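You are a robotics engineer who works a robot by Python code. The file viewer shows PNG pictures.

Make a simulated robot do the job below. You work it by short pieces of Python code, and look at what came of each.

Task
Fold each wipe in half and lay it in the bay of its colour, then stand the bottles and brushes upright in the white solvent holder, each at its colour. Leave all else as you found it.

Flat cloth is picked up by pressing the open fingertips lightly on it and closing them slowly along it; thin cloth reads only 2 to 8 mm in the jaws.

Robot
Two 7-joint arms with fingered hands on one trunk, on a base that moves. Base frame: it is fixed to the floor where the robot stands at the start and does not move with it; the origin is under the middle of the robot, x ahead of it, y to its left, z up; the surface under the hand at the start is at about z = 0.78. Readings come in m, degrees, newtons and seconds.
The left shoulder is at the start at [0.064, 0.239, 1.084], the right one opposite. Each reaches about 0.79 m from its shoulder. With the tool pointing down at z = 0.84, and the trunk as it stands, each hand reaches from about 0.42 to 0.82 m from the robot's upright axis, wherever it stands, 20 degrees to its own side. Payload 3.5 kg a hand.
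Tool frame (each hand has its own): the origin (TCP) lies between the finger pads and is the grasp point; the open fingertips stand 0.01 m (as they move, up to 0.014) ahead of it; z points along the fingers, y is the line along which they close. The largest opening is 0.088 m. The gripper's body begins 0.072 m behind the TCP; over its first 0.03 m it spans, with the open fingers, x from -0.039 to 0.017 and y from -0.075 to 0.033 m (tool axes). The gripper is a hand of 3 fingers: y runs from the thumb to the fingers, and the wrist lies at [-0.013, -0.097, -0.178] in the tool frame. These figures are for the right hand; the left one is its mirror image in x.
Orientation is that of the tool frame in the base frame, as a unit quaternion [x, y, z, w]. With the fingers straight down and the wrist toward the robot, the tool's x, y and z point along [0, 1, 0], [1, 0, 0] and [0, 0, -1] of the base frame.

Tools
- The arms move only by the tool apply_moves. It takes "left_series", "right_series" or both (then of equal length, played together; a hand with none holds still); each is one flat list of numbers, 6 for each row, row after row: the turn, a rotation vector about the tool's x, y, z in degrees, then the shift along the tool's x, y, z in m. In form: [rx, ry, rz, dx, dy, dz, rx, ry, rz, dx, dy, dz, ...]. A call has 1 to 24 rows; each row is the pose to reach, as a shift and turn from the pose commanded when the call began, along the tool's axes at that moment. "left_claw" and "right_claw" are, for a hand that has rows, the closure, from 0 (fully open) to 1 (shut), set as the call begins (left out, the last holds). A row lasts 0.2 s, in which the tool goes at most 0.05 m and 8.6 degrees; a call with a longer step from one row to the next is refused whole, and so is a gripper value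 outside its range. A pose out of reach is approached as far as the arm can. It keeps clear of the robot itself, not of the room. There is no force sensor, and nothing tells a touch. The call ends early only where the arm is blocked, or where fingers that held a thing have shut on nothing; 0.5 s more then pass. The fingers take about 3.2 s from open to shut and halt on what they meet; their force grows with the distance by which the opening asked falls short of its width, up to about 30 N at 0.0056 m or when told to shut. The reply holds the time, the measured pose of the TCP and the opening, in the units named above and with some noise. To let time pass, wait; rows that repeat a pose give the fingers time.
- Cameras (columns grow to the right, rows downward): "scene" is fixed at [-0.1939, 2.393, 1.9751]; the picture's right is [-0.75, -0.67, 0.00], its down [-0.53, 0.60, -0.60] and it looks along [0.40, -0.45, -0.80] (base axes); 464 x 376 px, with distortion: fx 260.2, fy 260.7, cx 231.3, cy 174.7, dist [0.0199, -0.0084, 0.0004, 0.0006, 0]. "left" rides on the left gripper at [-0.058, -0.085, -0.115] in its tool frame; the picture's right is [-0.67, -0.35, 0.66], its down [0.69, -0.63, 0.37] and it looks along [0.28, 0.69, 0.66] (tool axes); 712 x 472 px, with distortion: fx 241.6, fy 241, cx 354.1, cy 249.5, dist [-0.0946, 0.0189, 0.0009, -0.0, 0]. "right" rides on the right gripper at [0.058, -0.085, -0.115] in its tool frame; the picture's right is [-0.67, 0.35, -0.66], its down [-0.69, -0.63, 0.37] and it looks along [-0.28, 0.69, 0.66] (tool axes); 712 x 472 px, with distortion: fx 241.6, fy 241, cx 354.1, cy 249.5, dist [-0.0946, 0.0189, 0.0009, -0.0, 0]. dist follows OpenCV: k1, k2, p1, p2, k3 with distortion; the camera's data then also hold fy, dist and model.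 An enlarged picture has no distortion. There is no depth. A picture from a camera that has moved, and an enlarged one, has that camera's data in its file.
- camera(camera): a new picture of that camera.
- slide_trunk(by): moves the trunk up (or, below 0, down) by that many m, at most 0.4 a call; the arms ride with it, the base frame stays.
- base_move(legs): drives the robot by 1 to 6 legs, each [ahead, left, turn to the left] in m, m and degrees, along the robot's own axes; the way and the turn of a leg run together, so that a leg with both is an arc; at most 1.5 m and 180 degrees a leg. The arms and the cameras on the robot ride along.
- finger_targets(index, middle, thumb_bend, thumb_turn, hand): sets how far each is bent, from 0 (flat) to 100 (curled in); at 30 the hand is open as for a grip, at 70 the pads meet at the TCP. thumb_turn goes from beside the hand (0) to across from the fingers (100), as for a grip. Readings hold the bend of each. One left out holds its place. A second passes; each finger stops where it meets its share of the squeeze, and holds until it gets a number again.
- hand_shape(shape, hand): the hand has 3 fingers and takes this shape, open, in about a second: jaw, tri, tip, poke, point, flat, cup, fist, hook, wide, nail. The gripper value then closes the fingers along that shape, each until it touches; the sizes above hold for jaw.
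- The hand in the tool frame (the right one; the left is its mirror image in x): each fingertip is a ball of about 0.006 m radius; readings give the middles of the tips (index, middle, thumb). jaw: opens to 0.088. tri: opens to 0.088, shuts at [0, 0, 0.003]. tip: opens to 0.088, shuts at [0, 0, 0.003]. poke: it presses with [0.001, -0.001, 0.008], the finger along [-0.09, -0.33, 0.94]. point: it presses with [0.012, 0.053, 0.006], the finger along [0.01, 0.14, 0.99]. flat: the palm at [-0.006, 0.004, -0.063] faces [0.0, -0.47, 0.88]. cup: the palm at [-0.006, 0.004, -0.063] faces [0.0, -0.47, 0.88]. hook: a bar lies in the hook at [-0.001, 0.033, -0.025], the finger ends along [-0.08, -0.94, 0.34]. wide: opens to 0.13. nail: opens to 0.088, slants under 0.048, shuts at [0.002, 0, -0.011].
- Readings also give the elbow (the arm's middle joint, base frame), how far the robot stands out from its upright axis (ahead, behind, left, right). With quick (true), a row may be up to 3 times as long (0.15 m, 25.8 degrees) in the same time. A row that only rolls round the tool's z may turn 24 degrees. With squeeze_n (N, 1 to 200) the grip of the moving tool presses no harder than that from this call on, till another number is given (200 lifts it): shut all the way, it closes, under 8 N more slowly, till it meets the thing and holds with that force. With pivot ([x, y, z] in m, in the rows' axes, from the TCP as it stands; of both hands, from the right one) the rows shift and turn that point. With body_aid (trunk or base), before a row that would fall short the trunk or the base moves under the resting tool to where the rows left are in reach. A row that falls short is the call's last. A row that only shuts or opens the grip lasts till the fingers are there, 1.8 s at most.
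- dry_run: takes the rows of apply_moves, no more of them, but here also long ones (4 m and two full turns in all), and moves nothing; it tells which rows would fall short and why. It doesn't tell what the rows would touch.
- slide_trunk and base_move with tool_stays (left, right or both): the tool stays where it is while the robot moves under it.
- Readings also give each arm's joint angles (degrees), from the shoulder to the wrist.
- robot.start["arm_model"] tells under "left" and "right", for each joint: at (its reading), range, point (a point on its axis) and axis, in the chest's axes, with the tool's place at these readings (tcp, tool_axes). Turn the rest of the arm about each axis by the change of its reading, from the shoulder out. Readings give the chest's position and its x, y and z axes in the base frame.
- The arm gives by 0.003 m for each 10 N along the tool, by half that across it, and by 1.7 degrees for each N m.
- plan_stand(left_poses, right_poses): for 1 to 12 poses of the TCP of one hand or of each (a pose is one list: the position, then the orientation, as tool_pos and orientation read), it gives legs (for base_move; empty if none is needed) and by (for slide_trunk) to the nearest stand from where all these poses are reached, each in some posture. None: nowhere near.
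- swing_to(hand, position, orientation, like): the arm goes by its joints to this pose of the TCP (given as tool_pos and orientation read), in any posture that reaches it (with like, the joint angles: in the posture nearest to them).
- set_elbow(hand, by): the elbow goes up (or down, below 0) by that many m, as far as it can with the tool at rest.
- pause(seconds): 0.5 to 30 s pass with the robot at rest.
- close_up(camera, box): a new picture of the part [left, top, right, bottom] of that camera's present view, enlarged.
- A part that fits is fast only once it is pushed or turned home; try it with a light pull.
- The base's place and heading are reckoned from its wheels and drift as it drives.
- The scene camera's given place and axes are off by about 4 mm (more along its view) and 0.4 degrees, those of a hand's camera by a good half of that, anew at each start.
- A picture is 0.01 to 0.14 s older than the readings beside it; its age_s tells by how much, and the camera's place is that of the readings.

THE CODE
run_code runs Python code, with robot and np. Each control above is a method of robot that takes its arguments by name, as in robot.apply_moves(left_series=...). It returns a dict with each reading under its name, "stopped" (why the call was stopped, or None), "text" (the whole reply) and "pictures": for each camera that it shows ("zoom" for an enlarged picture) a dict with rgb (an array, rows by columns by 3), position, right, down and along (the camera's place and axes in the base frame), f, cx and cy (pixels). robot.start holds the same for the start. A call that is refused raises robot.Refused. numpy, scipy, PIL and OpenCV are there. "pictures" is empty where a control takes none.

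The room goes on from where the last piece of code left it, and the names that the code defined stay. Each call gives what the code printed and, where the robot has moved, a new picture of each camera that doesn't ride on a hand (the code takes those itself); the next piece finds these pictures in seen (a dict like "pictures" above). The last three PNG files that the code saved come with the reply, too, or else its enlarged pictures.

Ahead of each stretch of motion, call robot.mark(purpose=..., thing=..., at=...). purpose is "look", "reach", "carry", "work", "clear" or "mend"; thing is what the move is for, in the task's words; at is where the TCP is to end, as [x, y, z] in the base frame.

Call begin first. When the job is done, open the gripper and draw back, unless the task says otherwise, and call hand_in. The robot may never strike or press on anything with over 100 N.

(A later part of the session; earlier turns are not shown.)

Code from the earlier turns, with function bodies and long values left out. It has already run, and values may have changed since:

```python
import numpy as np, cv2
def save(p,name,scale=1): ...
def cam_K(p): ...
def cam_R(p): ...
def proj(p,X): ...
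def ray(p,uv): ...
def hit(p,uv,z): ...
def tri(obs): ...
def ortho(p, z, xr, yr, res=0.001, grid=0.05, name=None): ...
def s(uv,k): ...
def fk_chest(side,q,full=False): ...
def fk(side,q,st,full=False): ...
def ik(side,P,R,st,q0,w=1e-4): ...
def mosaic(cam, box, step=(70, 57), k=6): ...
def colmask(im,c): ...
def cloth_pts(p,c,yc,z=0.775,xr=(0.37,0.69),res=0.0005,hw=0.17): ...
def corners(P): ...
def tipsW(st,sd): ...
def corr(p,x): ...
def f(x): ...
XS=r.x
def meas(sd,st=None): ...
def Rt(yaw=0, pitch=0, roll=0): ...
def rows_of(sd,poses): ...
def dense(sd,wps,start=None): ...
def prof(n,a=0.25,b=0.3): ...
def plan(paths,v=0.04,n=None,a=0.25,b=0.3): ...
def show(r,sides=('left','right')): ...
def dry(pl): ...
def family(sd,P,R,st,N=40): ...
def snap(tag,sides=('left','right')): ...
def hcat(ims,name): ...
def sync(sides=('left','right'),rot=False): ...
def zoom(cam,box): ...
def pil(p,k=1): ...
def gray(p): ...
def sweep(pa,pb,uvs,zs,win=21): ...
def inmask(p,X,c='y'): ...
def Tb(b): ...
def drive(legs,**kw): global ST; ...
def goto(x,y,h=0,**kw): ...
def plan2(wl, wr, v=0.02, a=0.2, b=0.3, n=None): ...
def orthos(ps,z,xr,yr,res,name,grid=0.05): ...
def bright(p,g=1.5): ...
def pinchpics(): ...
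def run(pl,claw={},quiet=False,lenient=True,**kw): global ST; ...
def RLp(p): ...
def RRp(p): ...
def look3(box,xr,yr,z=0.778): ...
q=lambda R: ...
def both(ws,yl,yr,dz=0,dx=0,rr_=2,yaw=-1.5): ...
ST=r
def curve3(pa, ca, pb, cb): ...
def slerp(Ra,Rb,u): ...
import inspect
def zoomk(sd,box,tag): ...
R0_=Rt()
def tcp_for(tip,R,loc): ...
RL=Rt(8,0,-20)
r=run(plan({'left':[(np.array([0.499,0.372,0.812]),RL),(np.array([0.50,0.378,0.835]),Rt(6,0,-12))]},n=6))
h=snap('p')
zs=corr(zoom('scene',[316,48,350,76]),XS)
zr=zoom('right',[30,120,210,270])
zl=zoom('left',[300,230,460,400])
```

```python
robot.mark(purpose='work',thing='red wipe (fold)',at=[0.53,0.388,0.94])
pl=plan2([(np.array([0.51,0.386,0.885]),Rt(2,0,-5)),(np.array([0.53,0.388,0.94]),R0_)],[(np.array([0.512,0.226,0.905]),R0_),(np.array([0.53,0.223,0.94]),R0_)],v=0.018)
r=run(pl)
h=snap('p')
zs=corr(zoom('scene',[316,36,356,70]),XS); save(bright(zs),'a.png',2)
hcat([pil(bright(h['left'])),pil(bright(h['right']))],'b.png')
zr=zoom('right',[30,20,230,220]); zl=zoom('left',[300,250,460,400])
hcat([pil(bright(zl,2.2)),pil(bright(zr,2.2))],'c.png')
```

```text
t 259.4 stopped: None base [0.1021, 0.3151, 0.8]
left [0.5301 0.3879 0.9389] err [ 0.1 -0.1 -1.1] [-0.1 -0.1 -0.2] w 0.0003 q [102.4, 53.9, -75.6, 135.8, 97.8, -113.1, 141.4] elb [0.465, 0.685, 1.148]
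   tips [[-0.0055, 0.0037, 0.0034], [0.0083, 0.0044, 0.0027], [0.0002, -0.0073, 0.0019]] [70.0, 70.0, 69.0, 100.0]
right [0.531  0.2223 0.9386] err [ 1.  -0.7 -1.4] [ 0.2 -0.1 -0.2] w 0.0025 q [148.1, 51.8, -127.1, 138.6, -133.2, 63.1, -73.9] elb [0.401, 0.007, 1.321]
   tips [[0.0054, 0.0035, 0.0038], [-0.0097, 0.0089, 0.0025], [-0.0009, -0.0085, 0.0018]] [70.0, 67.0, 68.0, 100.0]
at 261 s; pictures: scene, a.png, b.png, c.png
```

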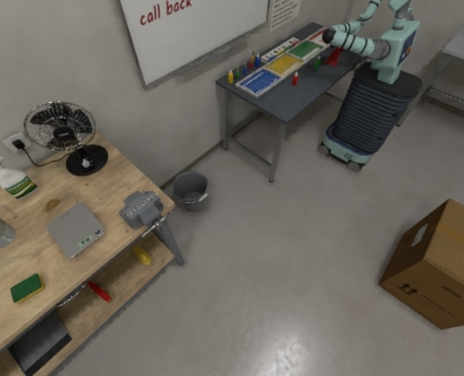

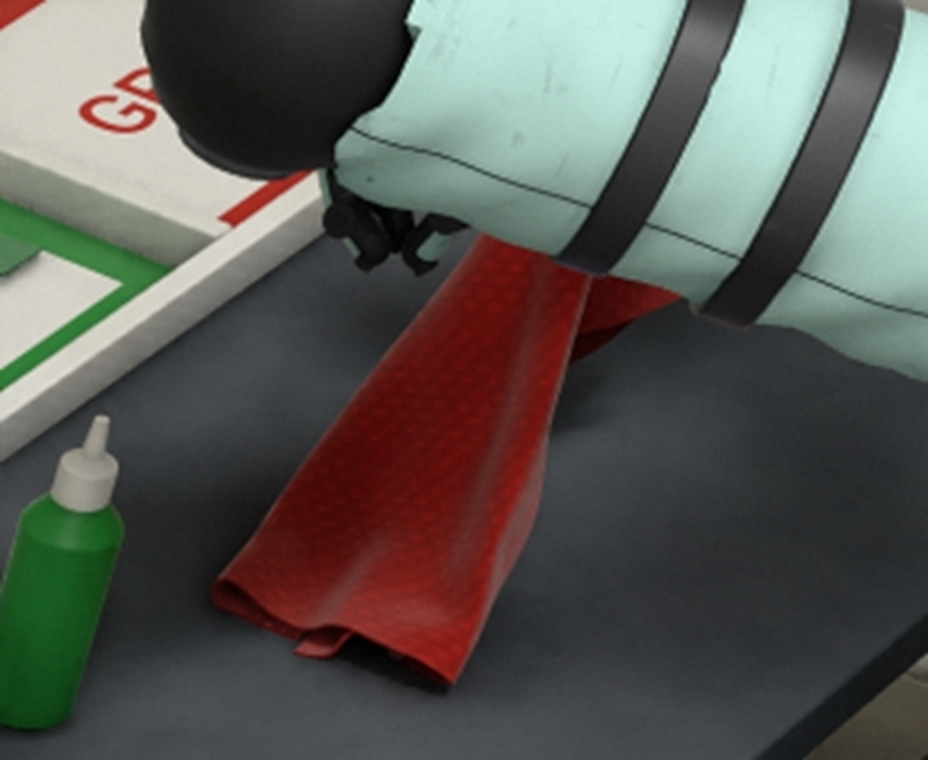

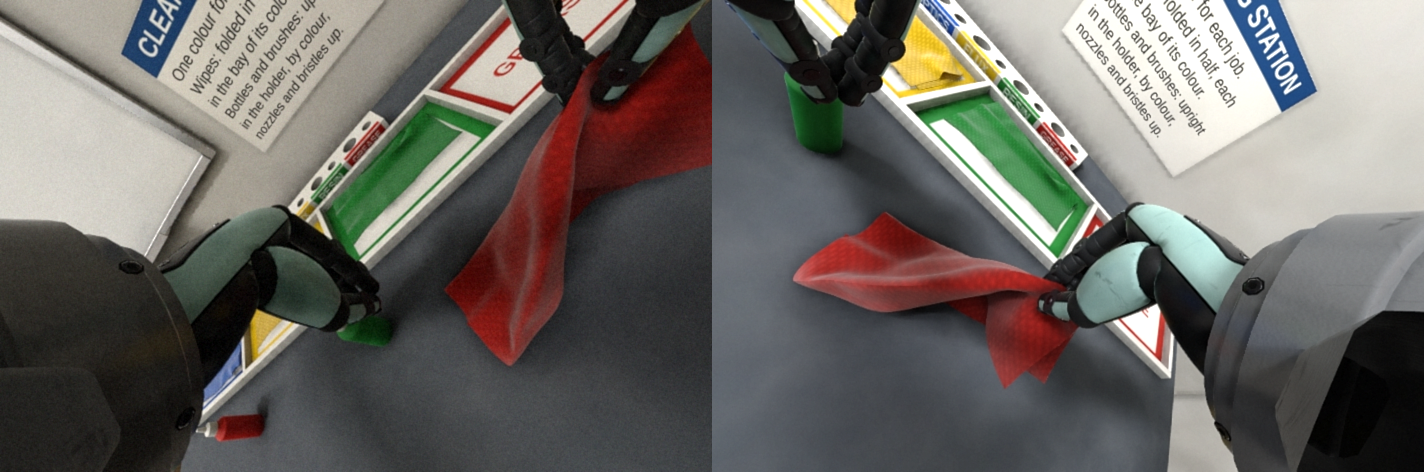

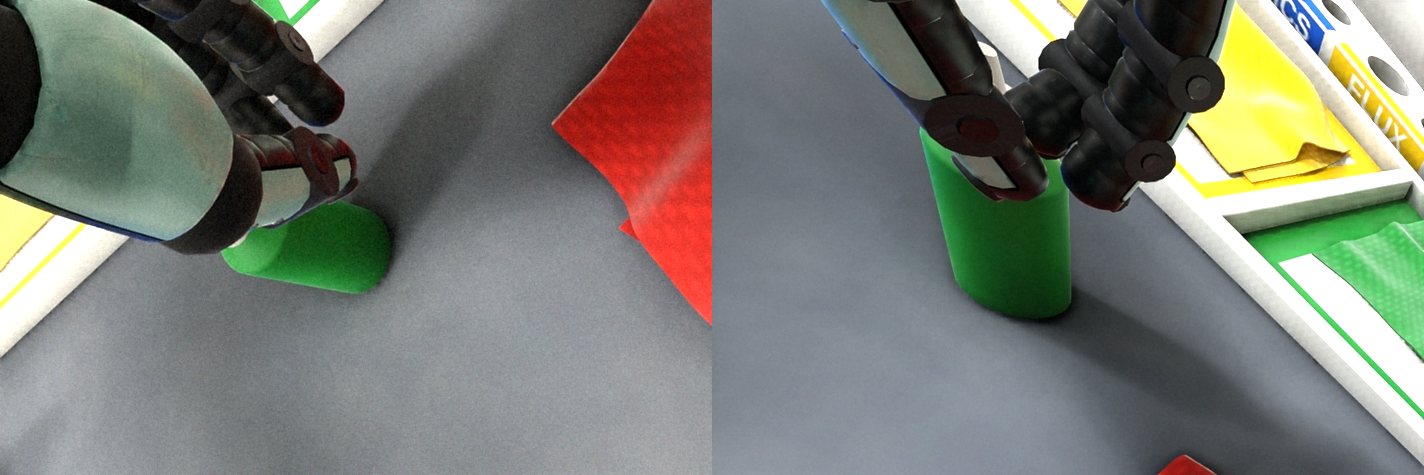

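```python
zs=corr(zoom('scene',[322,55,342,71]),XS); save(bright(zs,1.8),'a.png',2)
zr=zoom('right',[70,190,400,410]); zl=zoom('left',[420,60,712,380])
hcat([pil(bright(zl,2.0)),pil(bright(zr,2.0))],'b.png')
orthos([bright(h['left']),bright(h['right']),bright(corr(zoom('scene',[316,40,356,74]),XS))],0.785,(0.40,0.66),(0.15,0.45),0.0005,'c.png',grid=0.02)
```

```text
at 261 s; pictures: a.png, b.png, c.png
```

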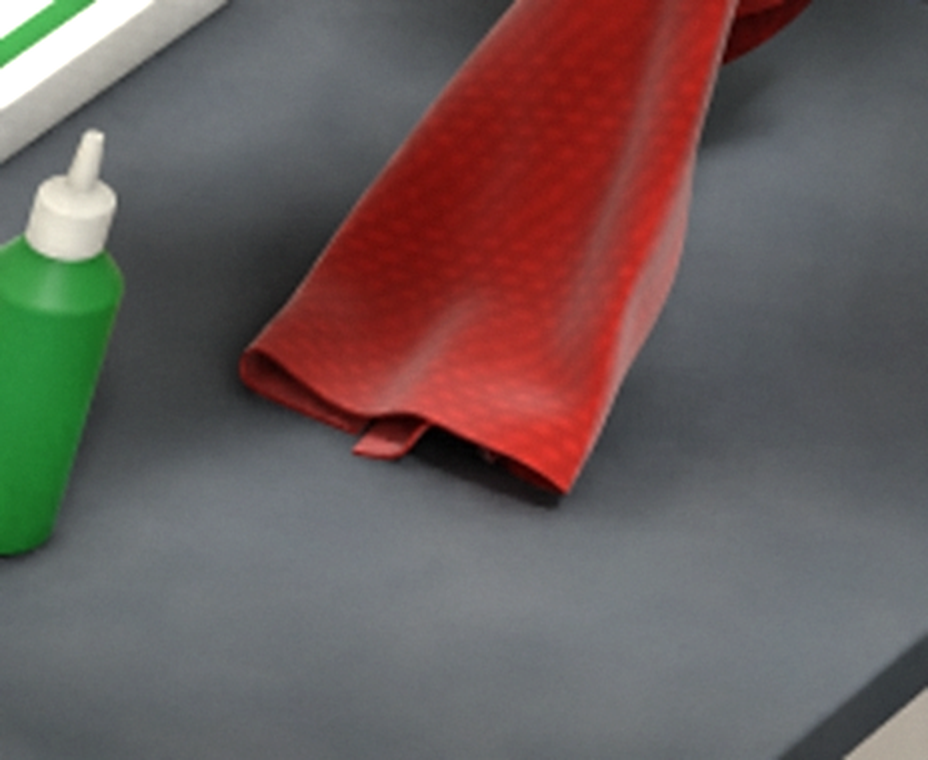

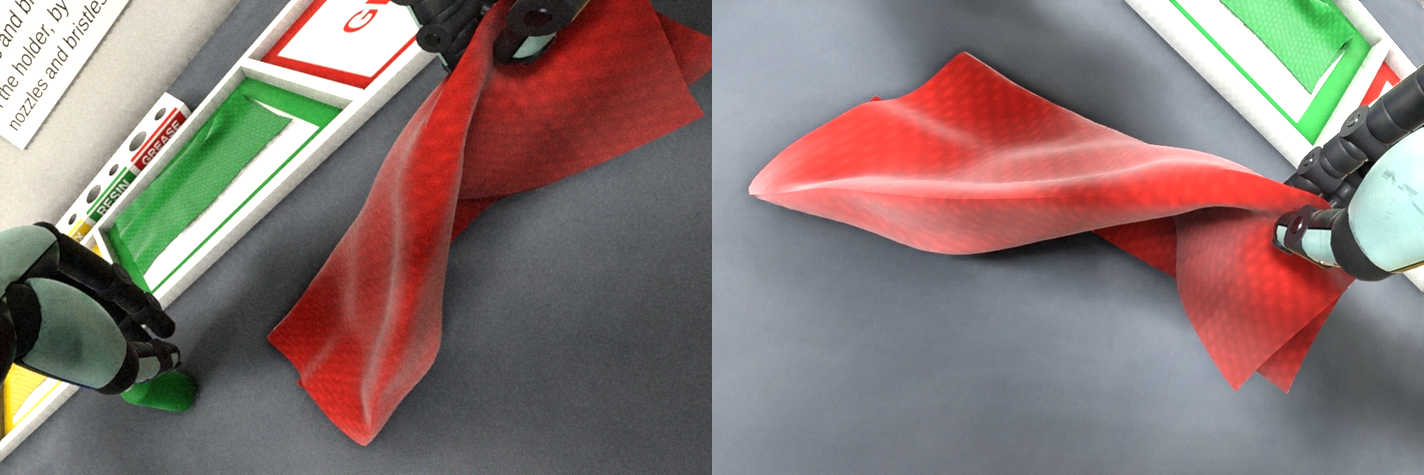

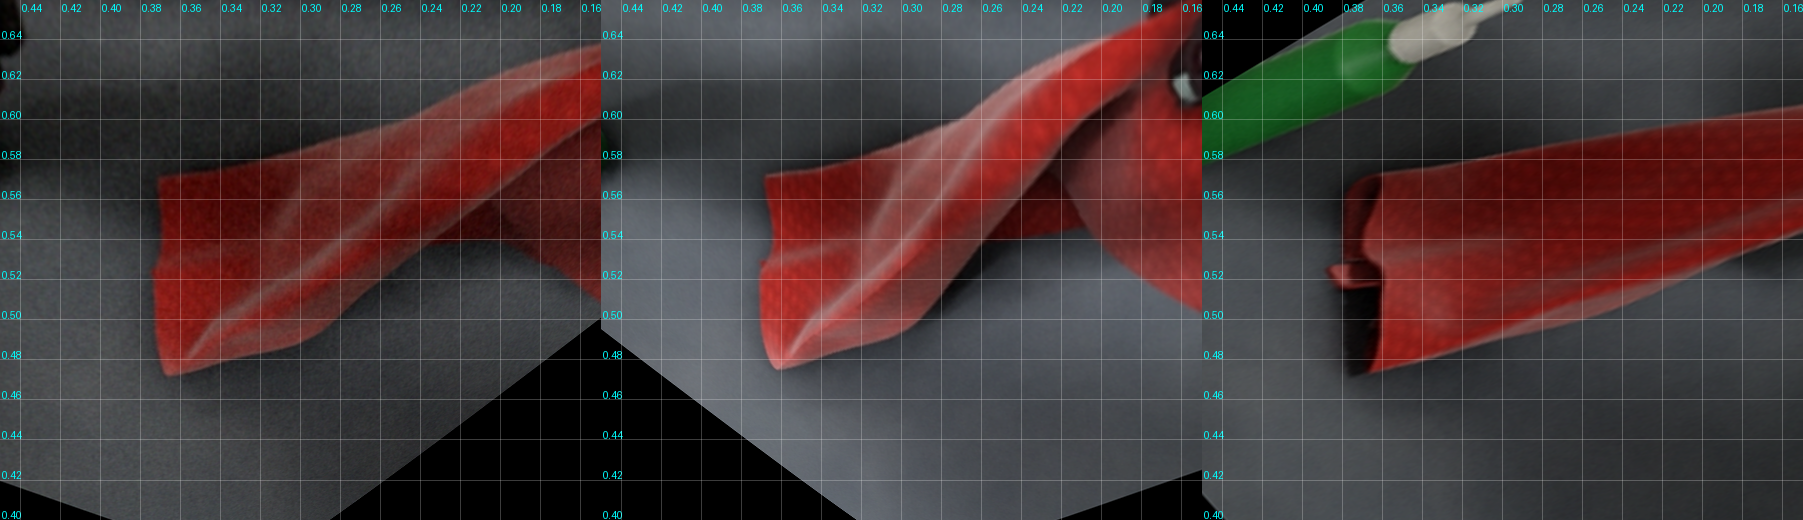

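```python
for roll,yaw,z in ((-75,0,0.96),(-60,0,0.96),(-85,0,0.96)):
    RL=Rt(yaw,0,roll)
    pl=plan({'left':[(np.array([0.55,0.37,z]),RL),(np.array([0.55,0.24,z-0.015]),RL)],'right':[(np.array([0.54,0.21,1.03]),R0_),(np.array([0.55,0.20,1.12]),R0_)]},v=0.04)
    print(roll,len(pl['left'])); rr=dry(pl)
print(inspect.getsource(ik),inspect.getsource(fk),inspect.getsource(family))
print(robot.start['arm_model']['left'])
```

```text
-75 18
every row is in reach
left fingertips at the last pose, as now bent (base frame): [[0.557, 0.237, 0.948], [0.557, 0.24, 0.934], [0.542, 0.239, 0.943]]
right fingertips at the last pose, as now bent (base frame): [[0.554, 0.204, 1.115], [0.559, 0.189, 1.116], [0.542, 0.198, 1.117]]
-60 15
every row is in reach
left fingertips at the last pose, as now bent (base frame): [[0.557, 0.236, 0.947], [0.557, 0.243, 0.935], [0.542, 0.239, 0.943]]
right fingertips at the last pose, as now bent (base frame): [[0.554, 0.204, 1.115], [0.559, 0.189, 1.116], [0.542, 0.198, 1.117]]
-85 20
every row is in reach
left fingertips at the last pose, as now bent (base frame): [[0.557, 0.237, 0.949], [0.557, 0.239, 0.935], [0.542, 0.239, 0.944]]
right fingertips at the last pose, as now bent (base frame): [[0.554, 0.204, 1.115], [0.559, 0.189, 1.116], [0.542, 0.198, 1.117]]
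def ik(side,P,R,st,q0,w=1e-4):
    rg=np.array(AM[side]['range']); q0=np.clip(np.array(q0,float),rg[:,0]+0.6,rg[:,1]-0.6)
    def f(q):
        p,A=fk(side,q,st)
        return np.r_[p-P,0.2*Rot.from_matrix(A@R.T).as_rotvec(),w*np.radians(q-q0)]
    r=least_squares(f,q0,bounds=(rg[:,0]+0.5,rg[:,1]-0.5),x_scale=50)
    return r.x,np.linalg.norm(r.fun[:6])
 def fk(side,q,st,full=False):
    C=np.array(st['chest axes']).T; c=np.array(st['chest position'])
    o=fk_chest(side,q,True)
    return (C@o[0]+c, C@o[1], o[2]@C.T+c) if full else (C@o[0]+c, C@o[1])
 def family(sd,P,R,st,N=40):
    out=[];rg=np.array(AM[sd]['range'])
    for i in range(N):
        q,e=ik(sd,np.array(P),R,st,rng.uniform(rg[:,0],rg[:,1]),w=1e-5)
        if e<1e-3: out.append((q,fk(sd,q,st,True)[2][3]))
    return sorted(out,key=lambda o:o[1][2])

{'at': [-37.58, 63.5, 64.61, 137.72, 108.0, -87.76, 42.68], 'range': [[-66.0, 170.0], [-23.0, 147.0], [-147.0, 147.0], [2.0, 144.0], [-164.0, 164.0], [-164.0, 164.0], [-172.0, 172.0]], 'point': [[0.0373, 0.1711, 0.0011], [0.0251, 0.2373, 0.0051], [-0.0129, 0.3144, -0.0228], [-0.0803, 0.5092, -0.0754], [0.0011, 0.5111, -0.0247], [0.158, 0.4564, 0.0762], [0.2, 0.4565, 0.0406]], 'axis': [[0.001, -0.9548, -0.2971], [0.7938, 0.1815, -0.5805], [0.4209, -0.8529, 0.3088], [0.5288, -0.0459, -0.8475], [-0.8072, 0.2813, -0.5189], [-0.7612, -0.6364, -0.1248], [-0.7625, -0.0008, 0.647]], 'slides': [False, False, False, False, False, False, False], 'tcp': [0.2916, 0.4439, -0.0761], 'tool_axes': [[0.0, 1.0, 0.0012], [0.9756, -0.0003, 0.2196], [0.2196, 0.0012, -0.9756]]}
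at 261 s; pictures: scene
```

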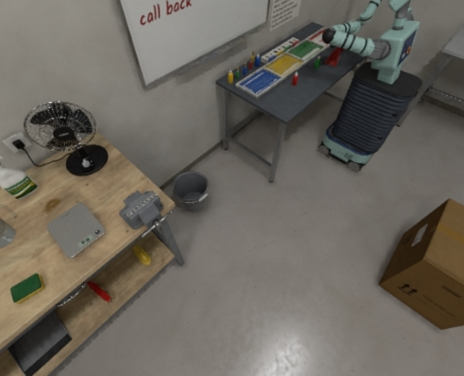

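```python
RL=Rt(0,0,-72)
robot.mark(purpose='mend',thing='red wipe (regrip the fold)',at=[0.55,0.335,0.975])
pl=plan({'left':[(np.array([0.54,0.385,0.97]),Rt(0,0,-36)),(np.array([0.55,0.345,0.975]),RL)],'right':[(np.array([0.54,0.215,1.03]),R0_),(np.array([0.55,0.20,1.12]),R0_)]},v=0.035)
r=run(pl,claw={'left':0.0})
h=snap('p')
zs=corr(zoom('scene',[320,10,370,70]),XS); save(bright(zs),'a.png',2)
hcat([pil(bright(h['left'])),pil(bright(h['right']))],'b.png')
```

```text
t 264.0 stopped: None base [0.102, 0.3151, 0.8]
left [0.5504 0.346  0.9744] err [ 0.4  1.  -0.6] [ 0.1 -0.1  0.2] w 0.0874 q [47.1, 60.5, -40.5, 137.0, 39.8, -41.8, 131.6] elb [0.352, 0.783, 0.965]
   tips [[-0.0056, 0.0493, 0.0018], [0.0089, 0.0494, 0.0031], [0.0004, -0.0495, 0.0016]] [30.0, 31.0, 30.0, 97.0]
right [0.5498 0.1987 1.1185] err [-0.2 -1.3 -1.5] [ 0.2 -0.1  0. ] w 0.0025 q [152.4, 72.3, -103.5, 123.7, -107.7, 86.7, -124.6] elb [0.342, -0.081, 1.317]
   tips [[0.0054, 0.0035, 0.0038], [-0.0097, 0.0089, 0.0025], [-0.0009, -0.0085, 0.0018]] [70.0, 67.0, 68.0, 100.0]
at 264 s; pictures: scene, a.png, b.png
```

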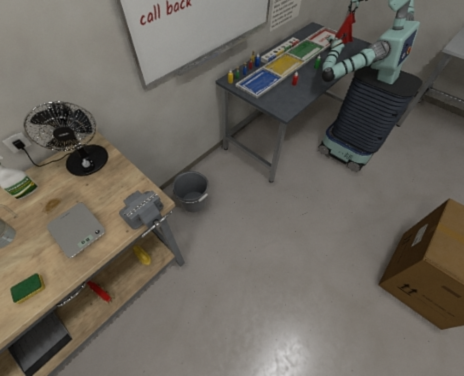

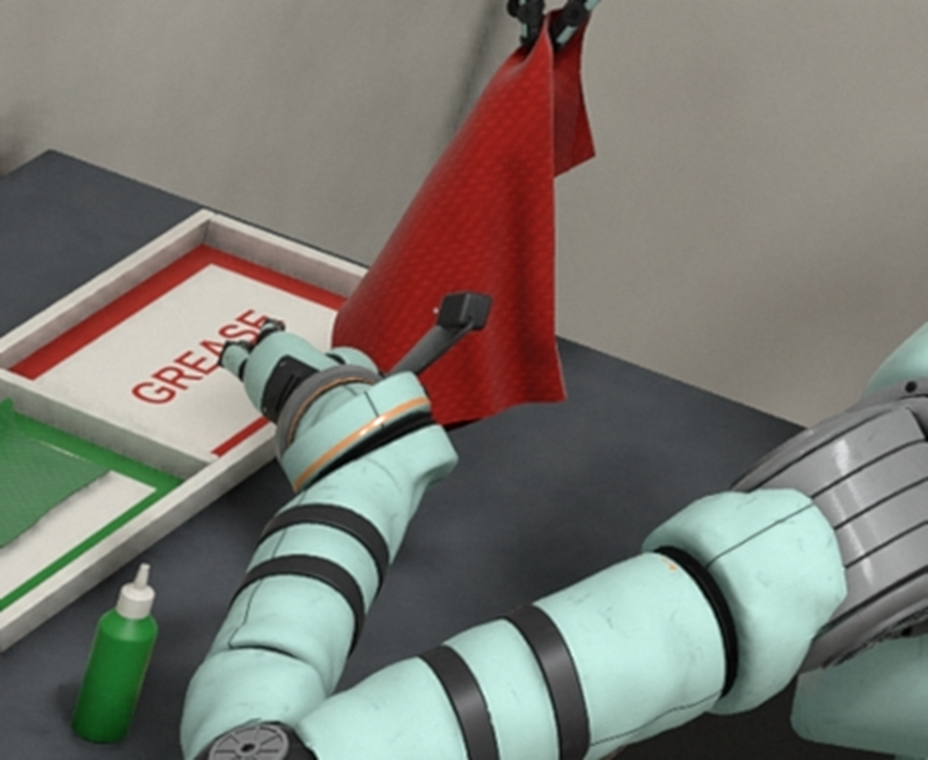

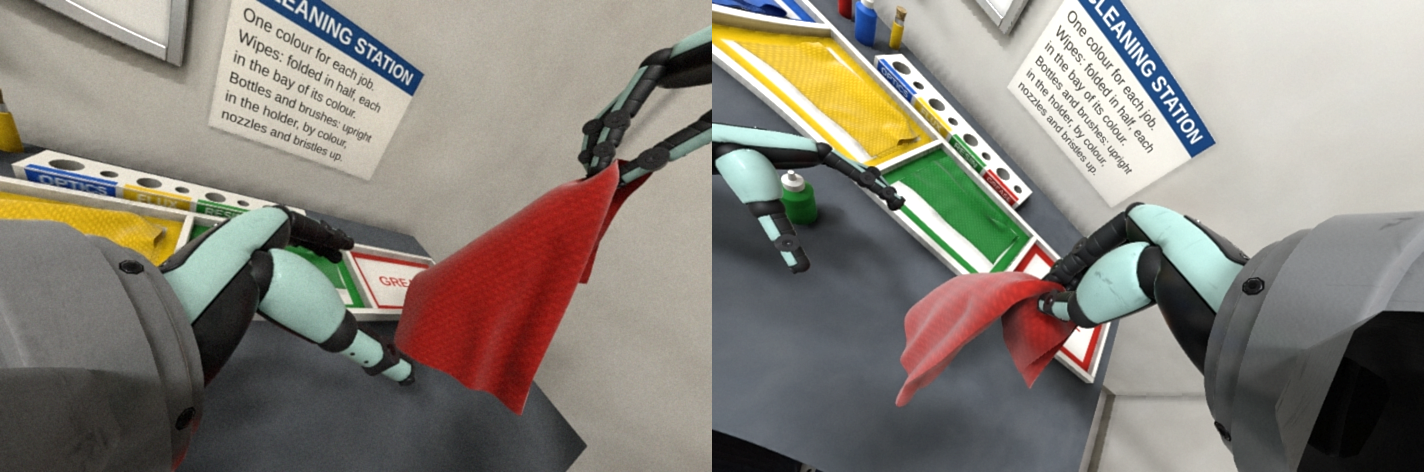

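```python
zl=zoom('left',[370,150,660,430]); zr=zoom('right',[165,250,400,420])
hcat([pil(bright(zl,1.6)),pil(bright(zr,1.6))],'b.png')
zs=corr(zoom('scene',[330,8,366,46]),XS); save(bright(zs,1.6),'a.png',2)
print(zl['position'],zr['position'],zs['rgb'].shape,zl['rgb'].shape,zr['rgb'].shape)
```

```text
[0.4645 0.4377 1.0645] [0.4648 0.2567 1.2334] (380, 464, 3) (475, 712, 3) (475, 712, 3)
at 266 s; pictures: b.png, a.png
```

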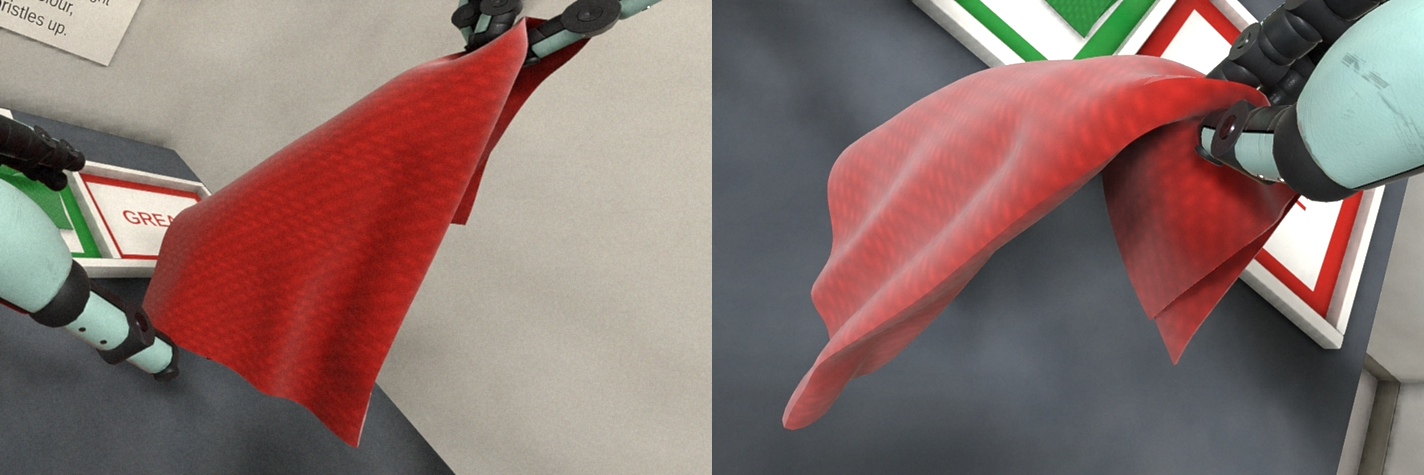

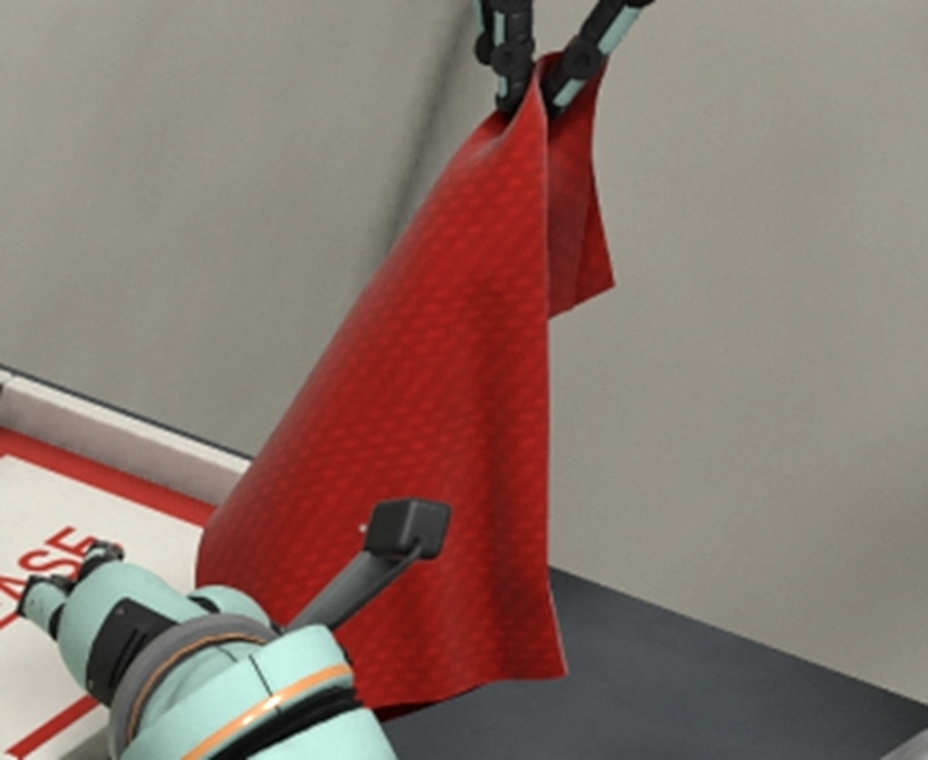

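```python
def match(pa,ptsA,pb,polyB,rng_=(0.08,0.45)):
    polyB=np.array(polyB,float); 
    seg=np.concatenate([np.linspace(polyB[i],polyB[i+1],40) for i in range(len(polyB)-1)])
    out=[]
    for uv in ptsA:
        v=ray(pa,uv)[0];o=np.array(pa['position']);t=np.linspace(*rng_,1500);X=o+t[:,None]*v
        q=proj(pb,X);d=np.linalg.norm(q[:,None]-seg[None],axis=2);i,j=np.unravel_index(d.argmin(),d.shape)
        out.append(X[i]);print(uv,X[i].round(4),'px',d.min().round(1),seg[j].round(0),'dist from pinch',np.linalg.norm(X[i]-meas('right')[0]).round(3))
    return np.array(out)
polyB=np.array([(790,430),(783,420),(800,385),(828,340),(820,318),(812,295),(822,270),(832,250),(830,220),(828,185),(835,160),(848,148),(880,128)])-[712,0]
E=match(zl,[(357,447),(335,428),(312,408),(292,399),(268,395),(238,371),(208,358),(175,344),(150,322),(143,305),(155,265),(162,240),(180,212)],zr,polyB)
print(tri([(zl,(357,447)),(zs,s((566,675),2))]))
```

```text
(357, 447) [0.4562 0.2056 0.9297] px 16.7 [ 78. 430.] dist from pinch 0.211
(335, 428) [0.4661 0.212  0.9297] px 0.3 [ 79. 404.] dist from pinch 0.207
(312, 408) [0.4772 0.2145 0.9271] px 0.4 [ 99. 367.] dist from pinch 0.205
(292, 399) [0.4848 0.2148 0.9201] px 0.4 [113. 345.] dist from pinch 0.209
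(268, 395) [0.4914 0.2221 0.913 ] px 0.1 [108. 318.] dist from pinch 0.215
(238, 371) [0.5066 0.2347 0.9135] px 0.3 [113. 263.] dist from pinch 0.213
(208, 358) [0.5195 0.2431 0.9059] px 0.3 [118. 225.] dist from pinch 0.219
(175, 344) [0.5334 0.2562 0.8995] px 0.2 [117. 182.] dist from pinch 0.227
(150, 322) [0.5527 0.2602 0.8929] px 0.2 [142. 144.] dist from pinch 0.234
(143, 305) [0.5658 0.2576 0.8918] px 1.3 [168. 128.] dist from pinch 0.235
(155, 265) [0.5731 0.2659 0.9257] px 45.1 [168. 128.] dist from pinch 0.205
(162, 240) [0.5773 0.2709 0.9448] px 73.0 [168. 128.] dist from pinch 0.19
(180, 212) [0.577  0.2747 0.9693] px 98.0 [168. 128.] dist from pinch 0.17
(array([0.4567, 0.2145, 0.9338]), [0.000960451465308071, 0.0009604514653083372])
at 266 s; pictures: none, as the robot has not moved
```

```python
RR=Rt(-80,0,0)
pl=plan({'right':[(np.array([0.56,0.20,1.12]),RR)]},n=14)
rr=dry(pl)
if 'every row' in rr['text']:
    robot.mark(purpose='mend',thing='red wipe (turn the fold to the left hand)',at=[0.56,0.20,1.12])
    r=run(pl)
    h=snap('p')
    zs=corr(zoom('scene',[320,8,366,50]),XS); save(bright(zs),'a.png',2)
    hcat([pil(bright(h['left'])),pil(bright(h['right']))],'b.png')
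```

```text
every row is in reach
right fingertips at the last pose, as now bent (base frame): [[0.566, 0.196, 1.115], [0.552, 0.188, 1.116], [0.558, 0.206, 1.117]]
t 268.6 stopped: None base [0.1021, 0.3151, 0.8]
right [0.5606 0.1988 1.1183] err [ 0.6 -1.2 -1.7] [-0.1 -0.2 -0.1] w 0.0017 q [154.8, 45.3, -114.4, 97.6, -107.8, 132.1, -85.7] elb [0.38, 0.049, 1.35]
   tips [[0.0054, 0.0035, 0.0038], [-0.0097, 0.0089, 0.0025], [-0.0009, -0.0085, 0.0018]] [70.0, 67.0, 69.0, 100.0]
at 269 s; pictures: scene, a.png, b.png
```

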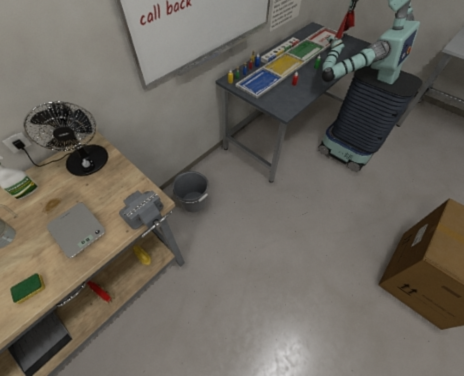

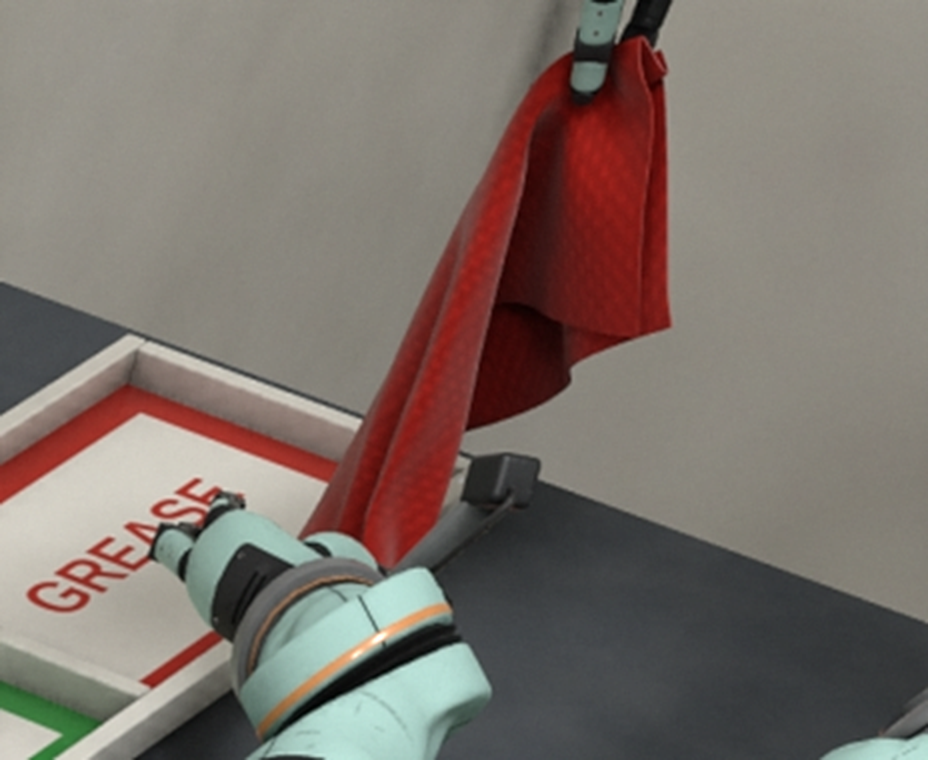

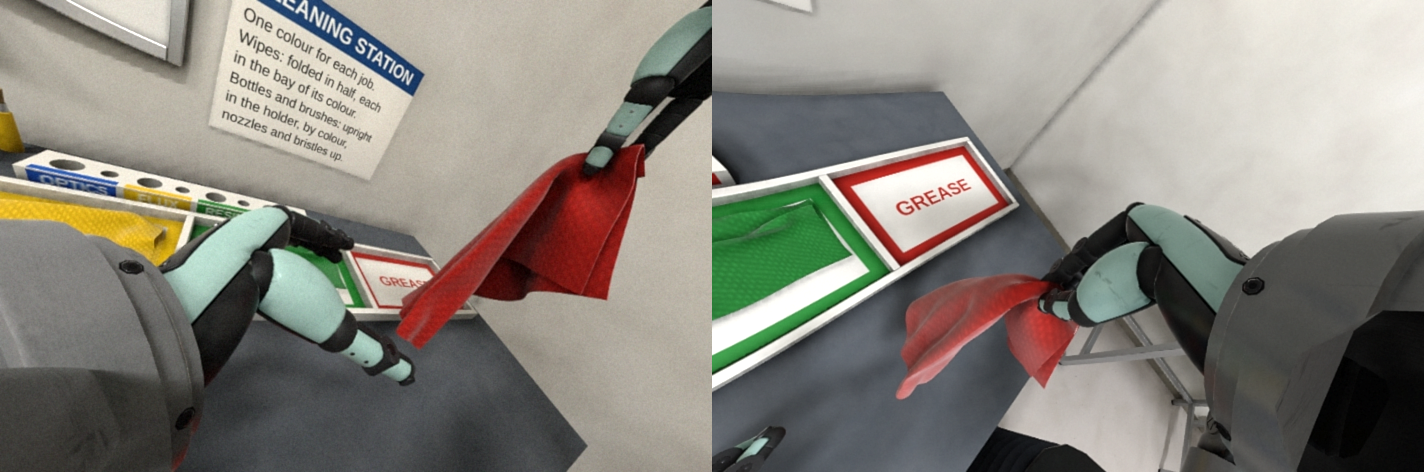

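```python
zl=zoom('left',[380,220,560,365]); zr=zoom('right',[165,260,345,415])
hcat([pil(bright(zl,1.8)),pil(bright(zr,1.6))],'b.png')
zl2=zoom('left',[380,130,660,365]); save(bright(zl2,1.8),'a.png',1.5)
```

```text
at 270 s; pictures: b.png, a.png
```

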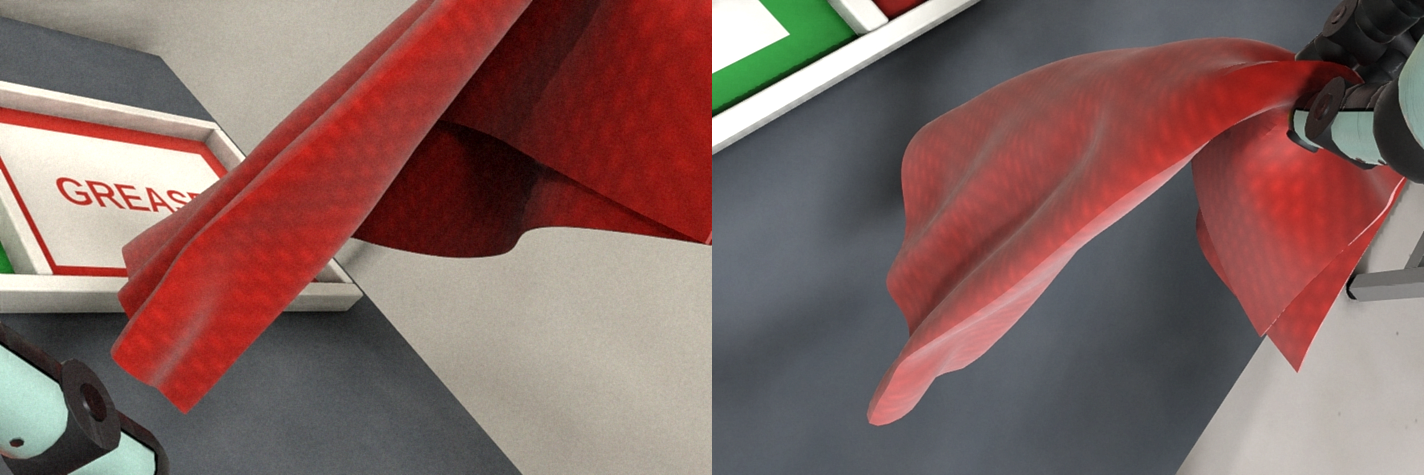

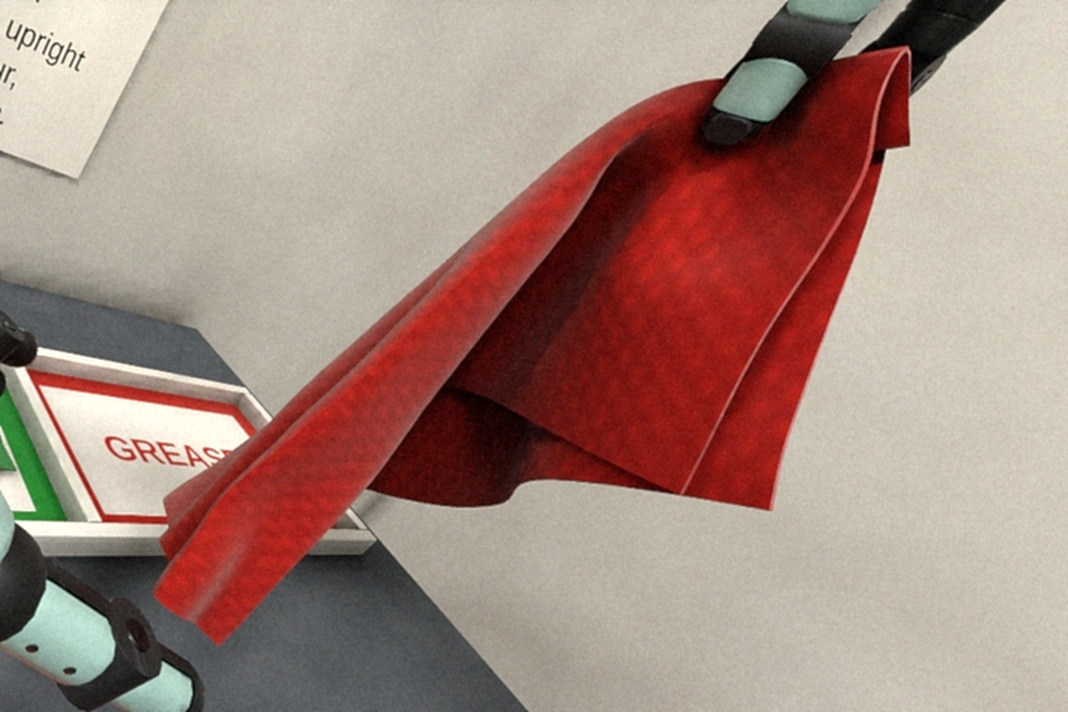

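```python
polyB=np.array([(928,128),(910,142),(902,165),(903,200),(906,240),(895,265),(887,285),(897,305),(910,335),(890,370),(872,402),(867,417),(877,425),(895,421),(912,410),(925,392),(935,378),(950,372),(966,368),(985,350),(1020,320),(1060,270)],float)-[712,0]
E2=match(zl,[(122,248),(126,275),(118,296),(128,320),(111,352),(125,370),(157,388),(185,413)],zr,polyB)
# old edge turned with the hand
P0=np.array([0.5498,0.1987,1.1185]);P1_,R1_=meas('right');Rz=R1_@R0_.T
Eo=(E[:10]-P0)@Rz.T+P1_; print(Eo.round(4)); print(proj(zl,Eo).round(0))
for uv in [(966-712,368),(935-712,378),(912-712,410)]:
    v=ray(zr,uv)[0];o=np.array(zr['position'])
    print(uv,[((o+v*t).round(3).tolist(),np.linalg.norm(o+v*t-P1_).round(3),proj(zl,o+v*t).round(0).tolist()) for t in (0.30,0.315,0.33,0.345)])
```

```text
(122, 248) [0.6134 0.2203 0.8999] px 3.7 [190. 165.] dist from pinch 0.226
(126, 275) [0.5978 0.2299 0.9019] px 0.1 [192. 209.] dist from pinch 0.222
(118, 296) [0.5945 0.2301 0.8933] px 0.3 [192. 218.] dist from pinch 0.23
(128, 320) [0.5712 0.2534 0.9109] px 0.2 [186. 307.] dist from pinch 0.215
(111, 352) [0.5692 0.2517 0.8955] px 0.2 [186. 308.] dist from pinch 0.229
(125, 370) [0.5467 0.2794 0.9221] px 0.2 [169. 424.] dist from pinch 0.213
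(157, 388) [0.5427 0.2655 0.9174] px 0.2 [213. 392.] dist from pinch 0.212
(185, 413) [0.5371 0.2524 0.9111] px 0.3 [253. 368.] dist from pinch 0.215
[[0.5521 0.2919 0.9293]
 [0.5601 0.2832 0.9294]
 [0.5645 0.2727 0.9268]
 [0.5661 0.2653 0.9198]
 [0.5745 0.26   0.9128]
 [0.5895 0.2471 0.9133]
 [0.6    0.236  0.9058]
 [0.6154 0.2244 0.8995]
 [0.6227 0.2061 0.8929]
 [0.6223 0.1927 0.8919]]
[[ 97. 341.]
 [107. 316.]
 [121. 308.]
 [124. 317.]
 [112. 309.]
 [119. 272.]
 [117. 264.]
 [112. 245.]
 [127. 243.]
 [148. 246.]]
(254, 368) [([0.543, 0.256, 0.942], np.float64(0.186), [225.0, 336.0]), ([0.54, 0.254, 0.927], np.float64(0.2), [206.0, 374.0]), ([0.537, 0.252, 0.913], np.float64(0.214), [188.0, 411.0]), ([0.534, 0.25, 0.898], np.float64(0.228), [171.0, 445.0])]
(223, 378) [([0.548, 0.263, 0.94], np.float64(0.19), [196.0, 327.0]), ([0.545, 0.262, 0.925], np.float64(0.204), [176.0, 364.0]), ([0.542, 0.26, 0.911], np.float64(0.217), [157.0, 400.0]), ([0.54, 0.259, 0.896], np.float64(0.231), [139.0, 434.0])]
(200, 410) [([0.546, 0.273, 0.94], np.float64(0.194), [176.0, 335.0]), ([0.543, 0.272, 0.925], np.float64(0.208), [155.0, 374.0]), ([0.54, 0.271, 0.91], np.float64(0.221), [136.0, 411.0]), ([0.537, 0.27, 0.895], np.float64(0.235), [117.0, 447.0])]
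at 270 s; pictures: none, as the robot has not moved
```

```python
P=np.array([0.56,0.16,1.11])
for yaw,pitch,roll in ((0,0,-70),(-20,0,-70),(20,0,-70),(35,0,-70),(0,20,-70),(0,0,-55),(-45,0,-70)):
    RR=Rt(yaw,pitch,roll)
    pl=plan({'right':[(P,RR)]},n=24)
    rr=robot.dry_run(right_series=rows_of('right',pl['right']))
    q=np.array(ST['right_joint angles'],float)
    for p_,R_ in pl['right']: q,e=ik('right',p_,R_,ST,q)
    print(yaw,pitch,roll,rr['text'].split('\n')[0][:200],q.round(0),round(e,4),fk('right',q,ST,True)[2][3].round(2))
```

```text
0 0 -70 every row is in reach [ 169.   24. -135.  115. -115.  105. -151.] 0.0 [0.33 0.16 1.38]
-20 0 -70 every row is in reach [ 168.   11. -146.   99.  -97.  109. -159.] 0.0 [0.33 0.22 1.35]
20 0 -70 every row is in reach [ 169.   36. -129.  130. -133.  101. -148.] 0.0 [0.33 0.1  1.39]
35 0 -70 every row is in reach [ 169.   46. -129.  140. -146.   96. -148.] 0.0 [0.32 0.04 1.39]
0 20 -70 every row is in reach [ 169.   33. -130.  131. -137.  105. -141.] 0.0 [0.33 0.11 1.39]
0 0 -55 every row is in reach [ 164.   39. -126.  116. -120.  109. -150.] 0.0 [0.35 0.08 1.38]
-45 0 -70 right hand would fall short: row 22, 23, 24 (row 22: joint 3, 7 at its end (1 is at the shoulder); short by 0.002 m and 4.0 degrees; the last pose is in reach with the trunk moved by 0.2 m; with body_ [ 157.   14. -146.   84. -108.  139. -171.] 0.0135 [0.38 0.2  1.32]
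at 270 s; pictures: scene
```

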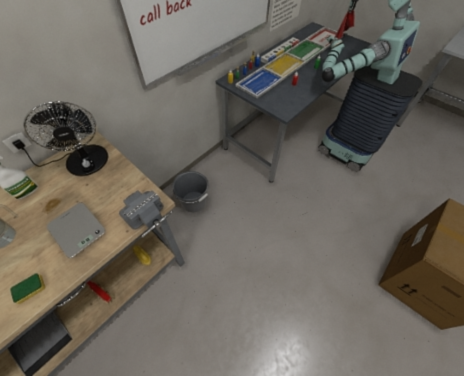

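```python
RR=Rt(0,0,-65); PRt=np.array([0.56,0.115,1.085])
pl=plan({'right':[(PRt,RR)],'left':[(np.array([0.555,0.31,0.945]),RL)]},n=18)
rr=dry(pl)
if 'every row' in rr['text']:
    robot.mark(purpose='mend',thing='red wipe (let the fold hang straight)',at=PRt.tolist())
    r=run(pl)
    h=snap('p')
    zs=corr(zoom('scene',[325,8,375,56]),XS); save(bright(zs),'a.png',2)
    hcat([pil(bright(h['left'])),pil(bright(h['right']))],'b.png')
```

```text
every row is in reach
left fingertips at the last pose, as now bent (base frame): [[0.604, 0.307, 0.949], [0.604, 0.311, 0.935], [0.505, 0.31, 0.943]]
right fingertips at the last pose, as now bent (base frame): [[0.564, 0.112, 1.077], [0.569, 0.107, 1.091], [0.552, 0.111, 1.083]]
t 273.8 stopped: None base [0.1021, 0.3151, 0.8]
right [0.5604 0.114  1.0832] err [ 0.4 -1.  -1.8] [ 0.5 -0.3 -0.4] w 0.0003 q [160.9, 39.7, -129.9, 124.0, -131.4, 114.8, -149.0] elb [0.364, 0.077, 1.364]
   tips [[0.0054, 0.0035, 0.0038], [-0.0097, 0.0089, 0.0025], [-0.0011, -0.0082, 0.0031]] [70.0, 67.0, 70.0, 100.0]
left [0.5557 0.3106 0.9444] err [ 0.7  0.6 -0.6] [ 0.1 -0.1  0.2] w 0.0874 q [46.4, 50.3, -44.4, 132.7, 33.9, -45.3, 130.4] elb [0.364, 0.747, 0.924]
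   tips [[-0.0056, 0.0493, 0.0018], [0.0089, 0.0494, 0.0031], [0.0004, -0.0495, 0.0016]] [30.0, 31.0, 30.0, 97.0]
at 274 s; pictures: scene, a.png, b.png
```

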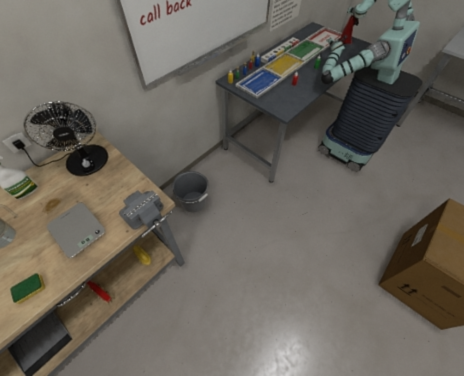

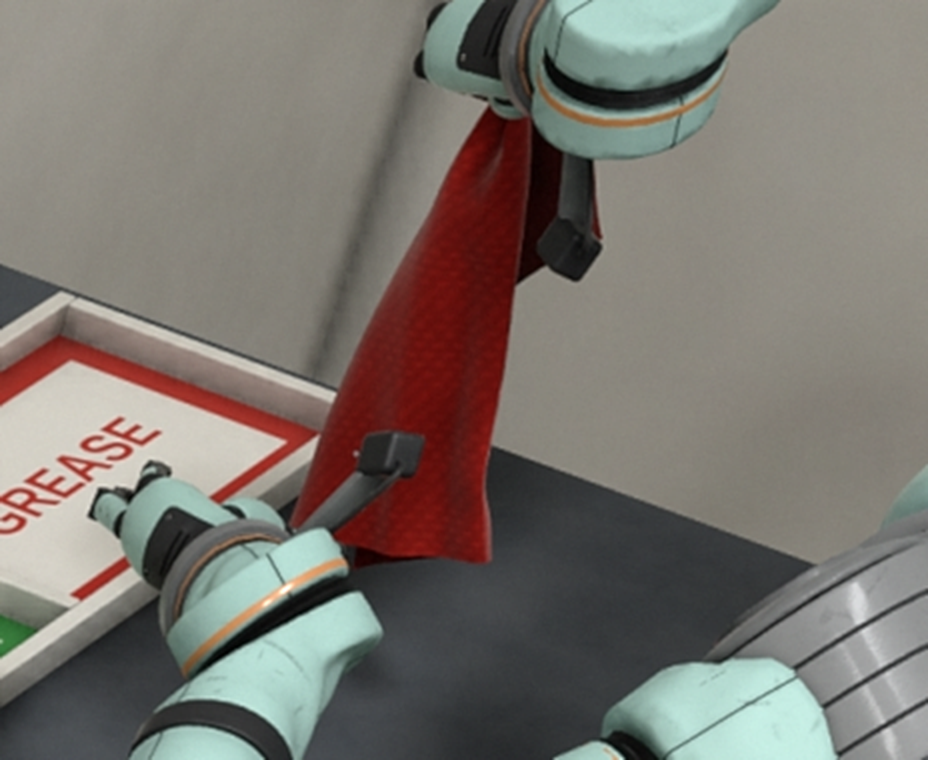

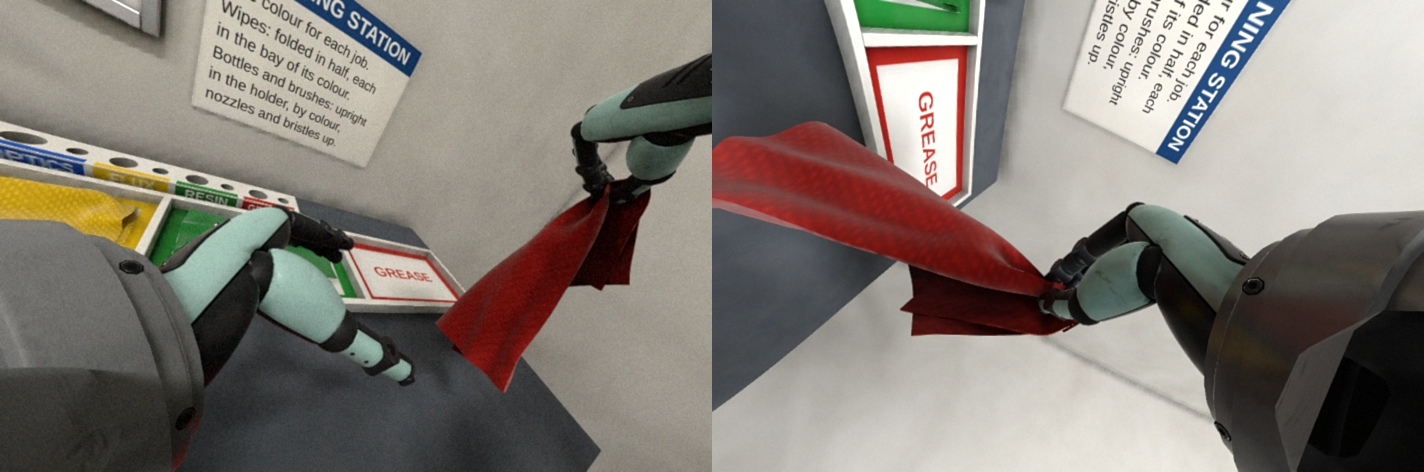

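```python
zl=zoom('left',[420,290,540,400]); zr=zoom('right',[185,240,385,350])
hcat([pil(bright(zl,2.0)),pil(bright(zr,2.5))],'b.png')
zl2=zoom('left',[530,150,670,300]); zr2=zoom('right',[0,100,230,290]); hcat([pil(bright(zl2,2.5)),pil(bright(zr2,1.8))],'c.png')
zs=corr(zoom('scene',[336,28,358,48]),XS); save(bright(zs,1.8),'a.png',2)
```

```text
at 277 s; pictures: b.png, c.png, a.png
```

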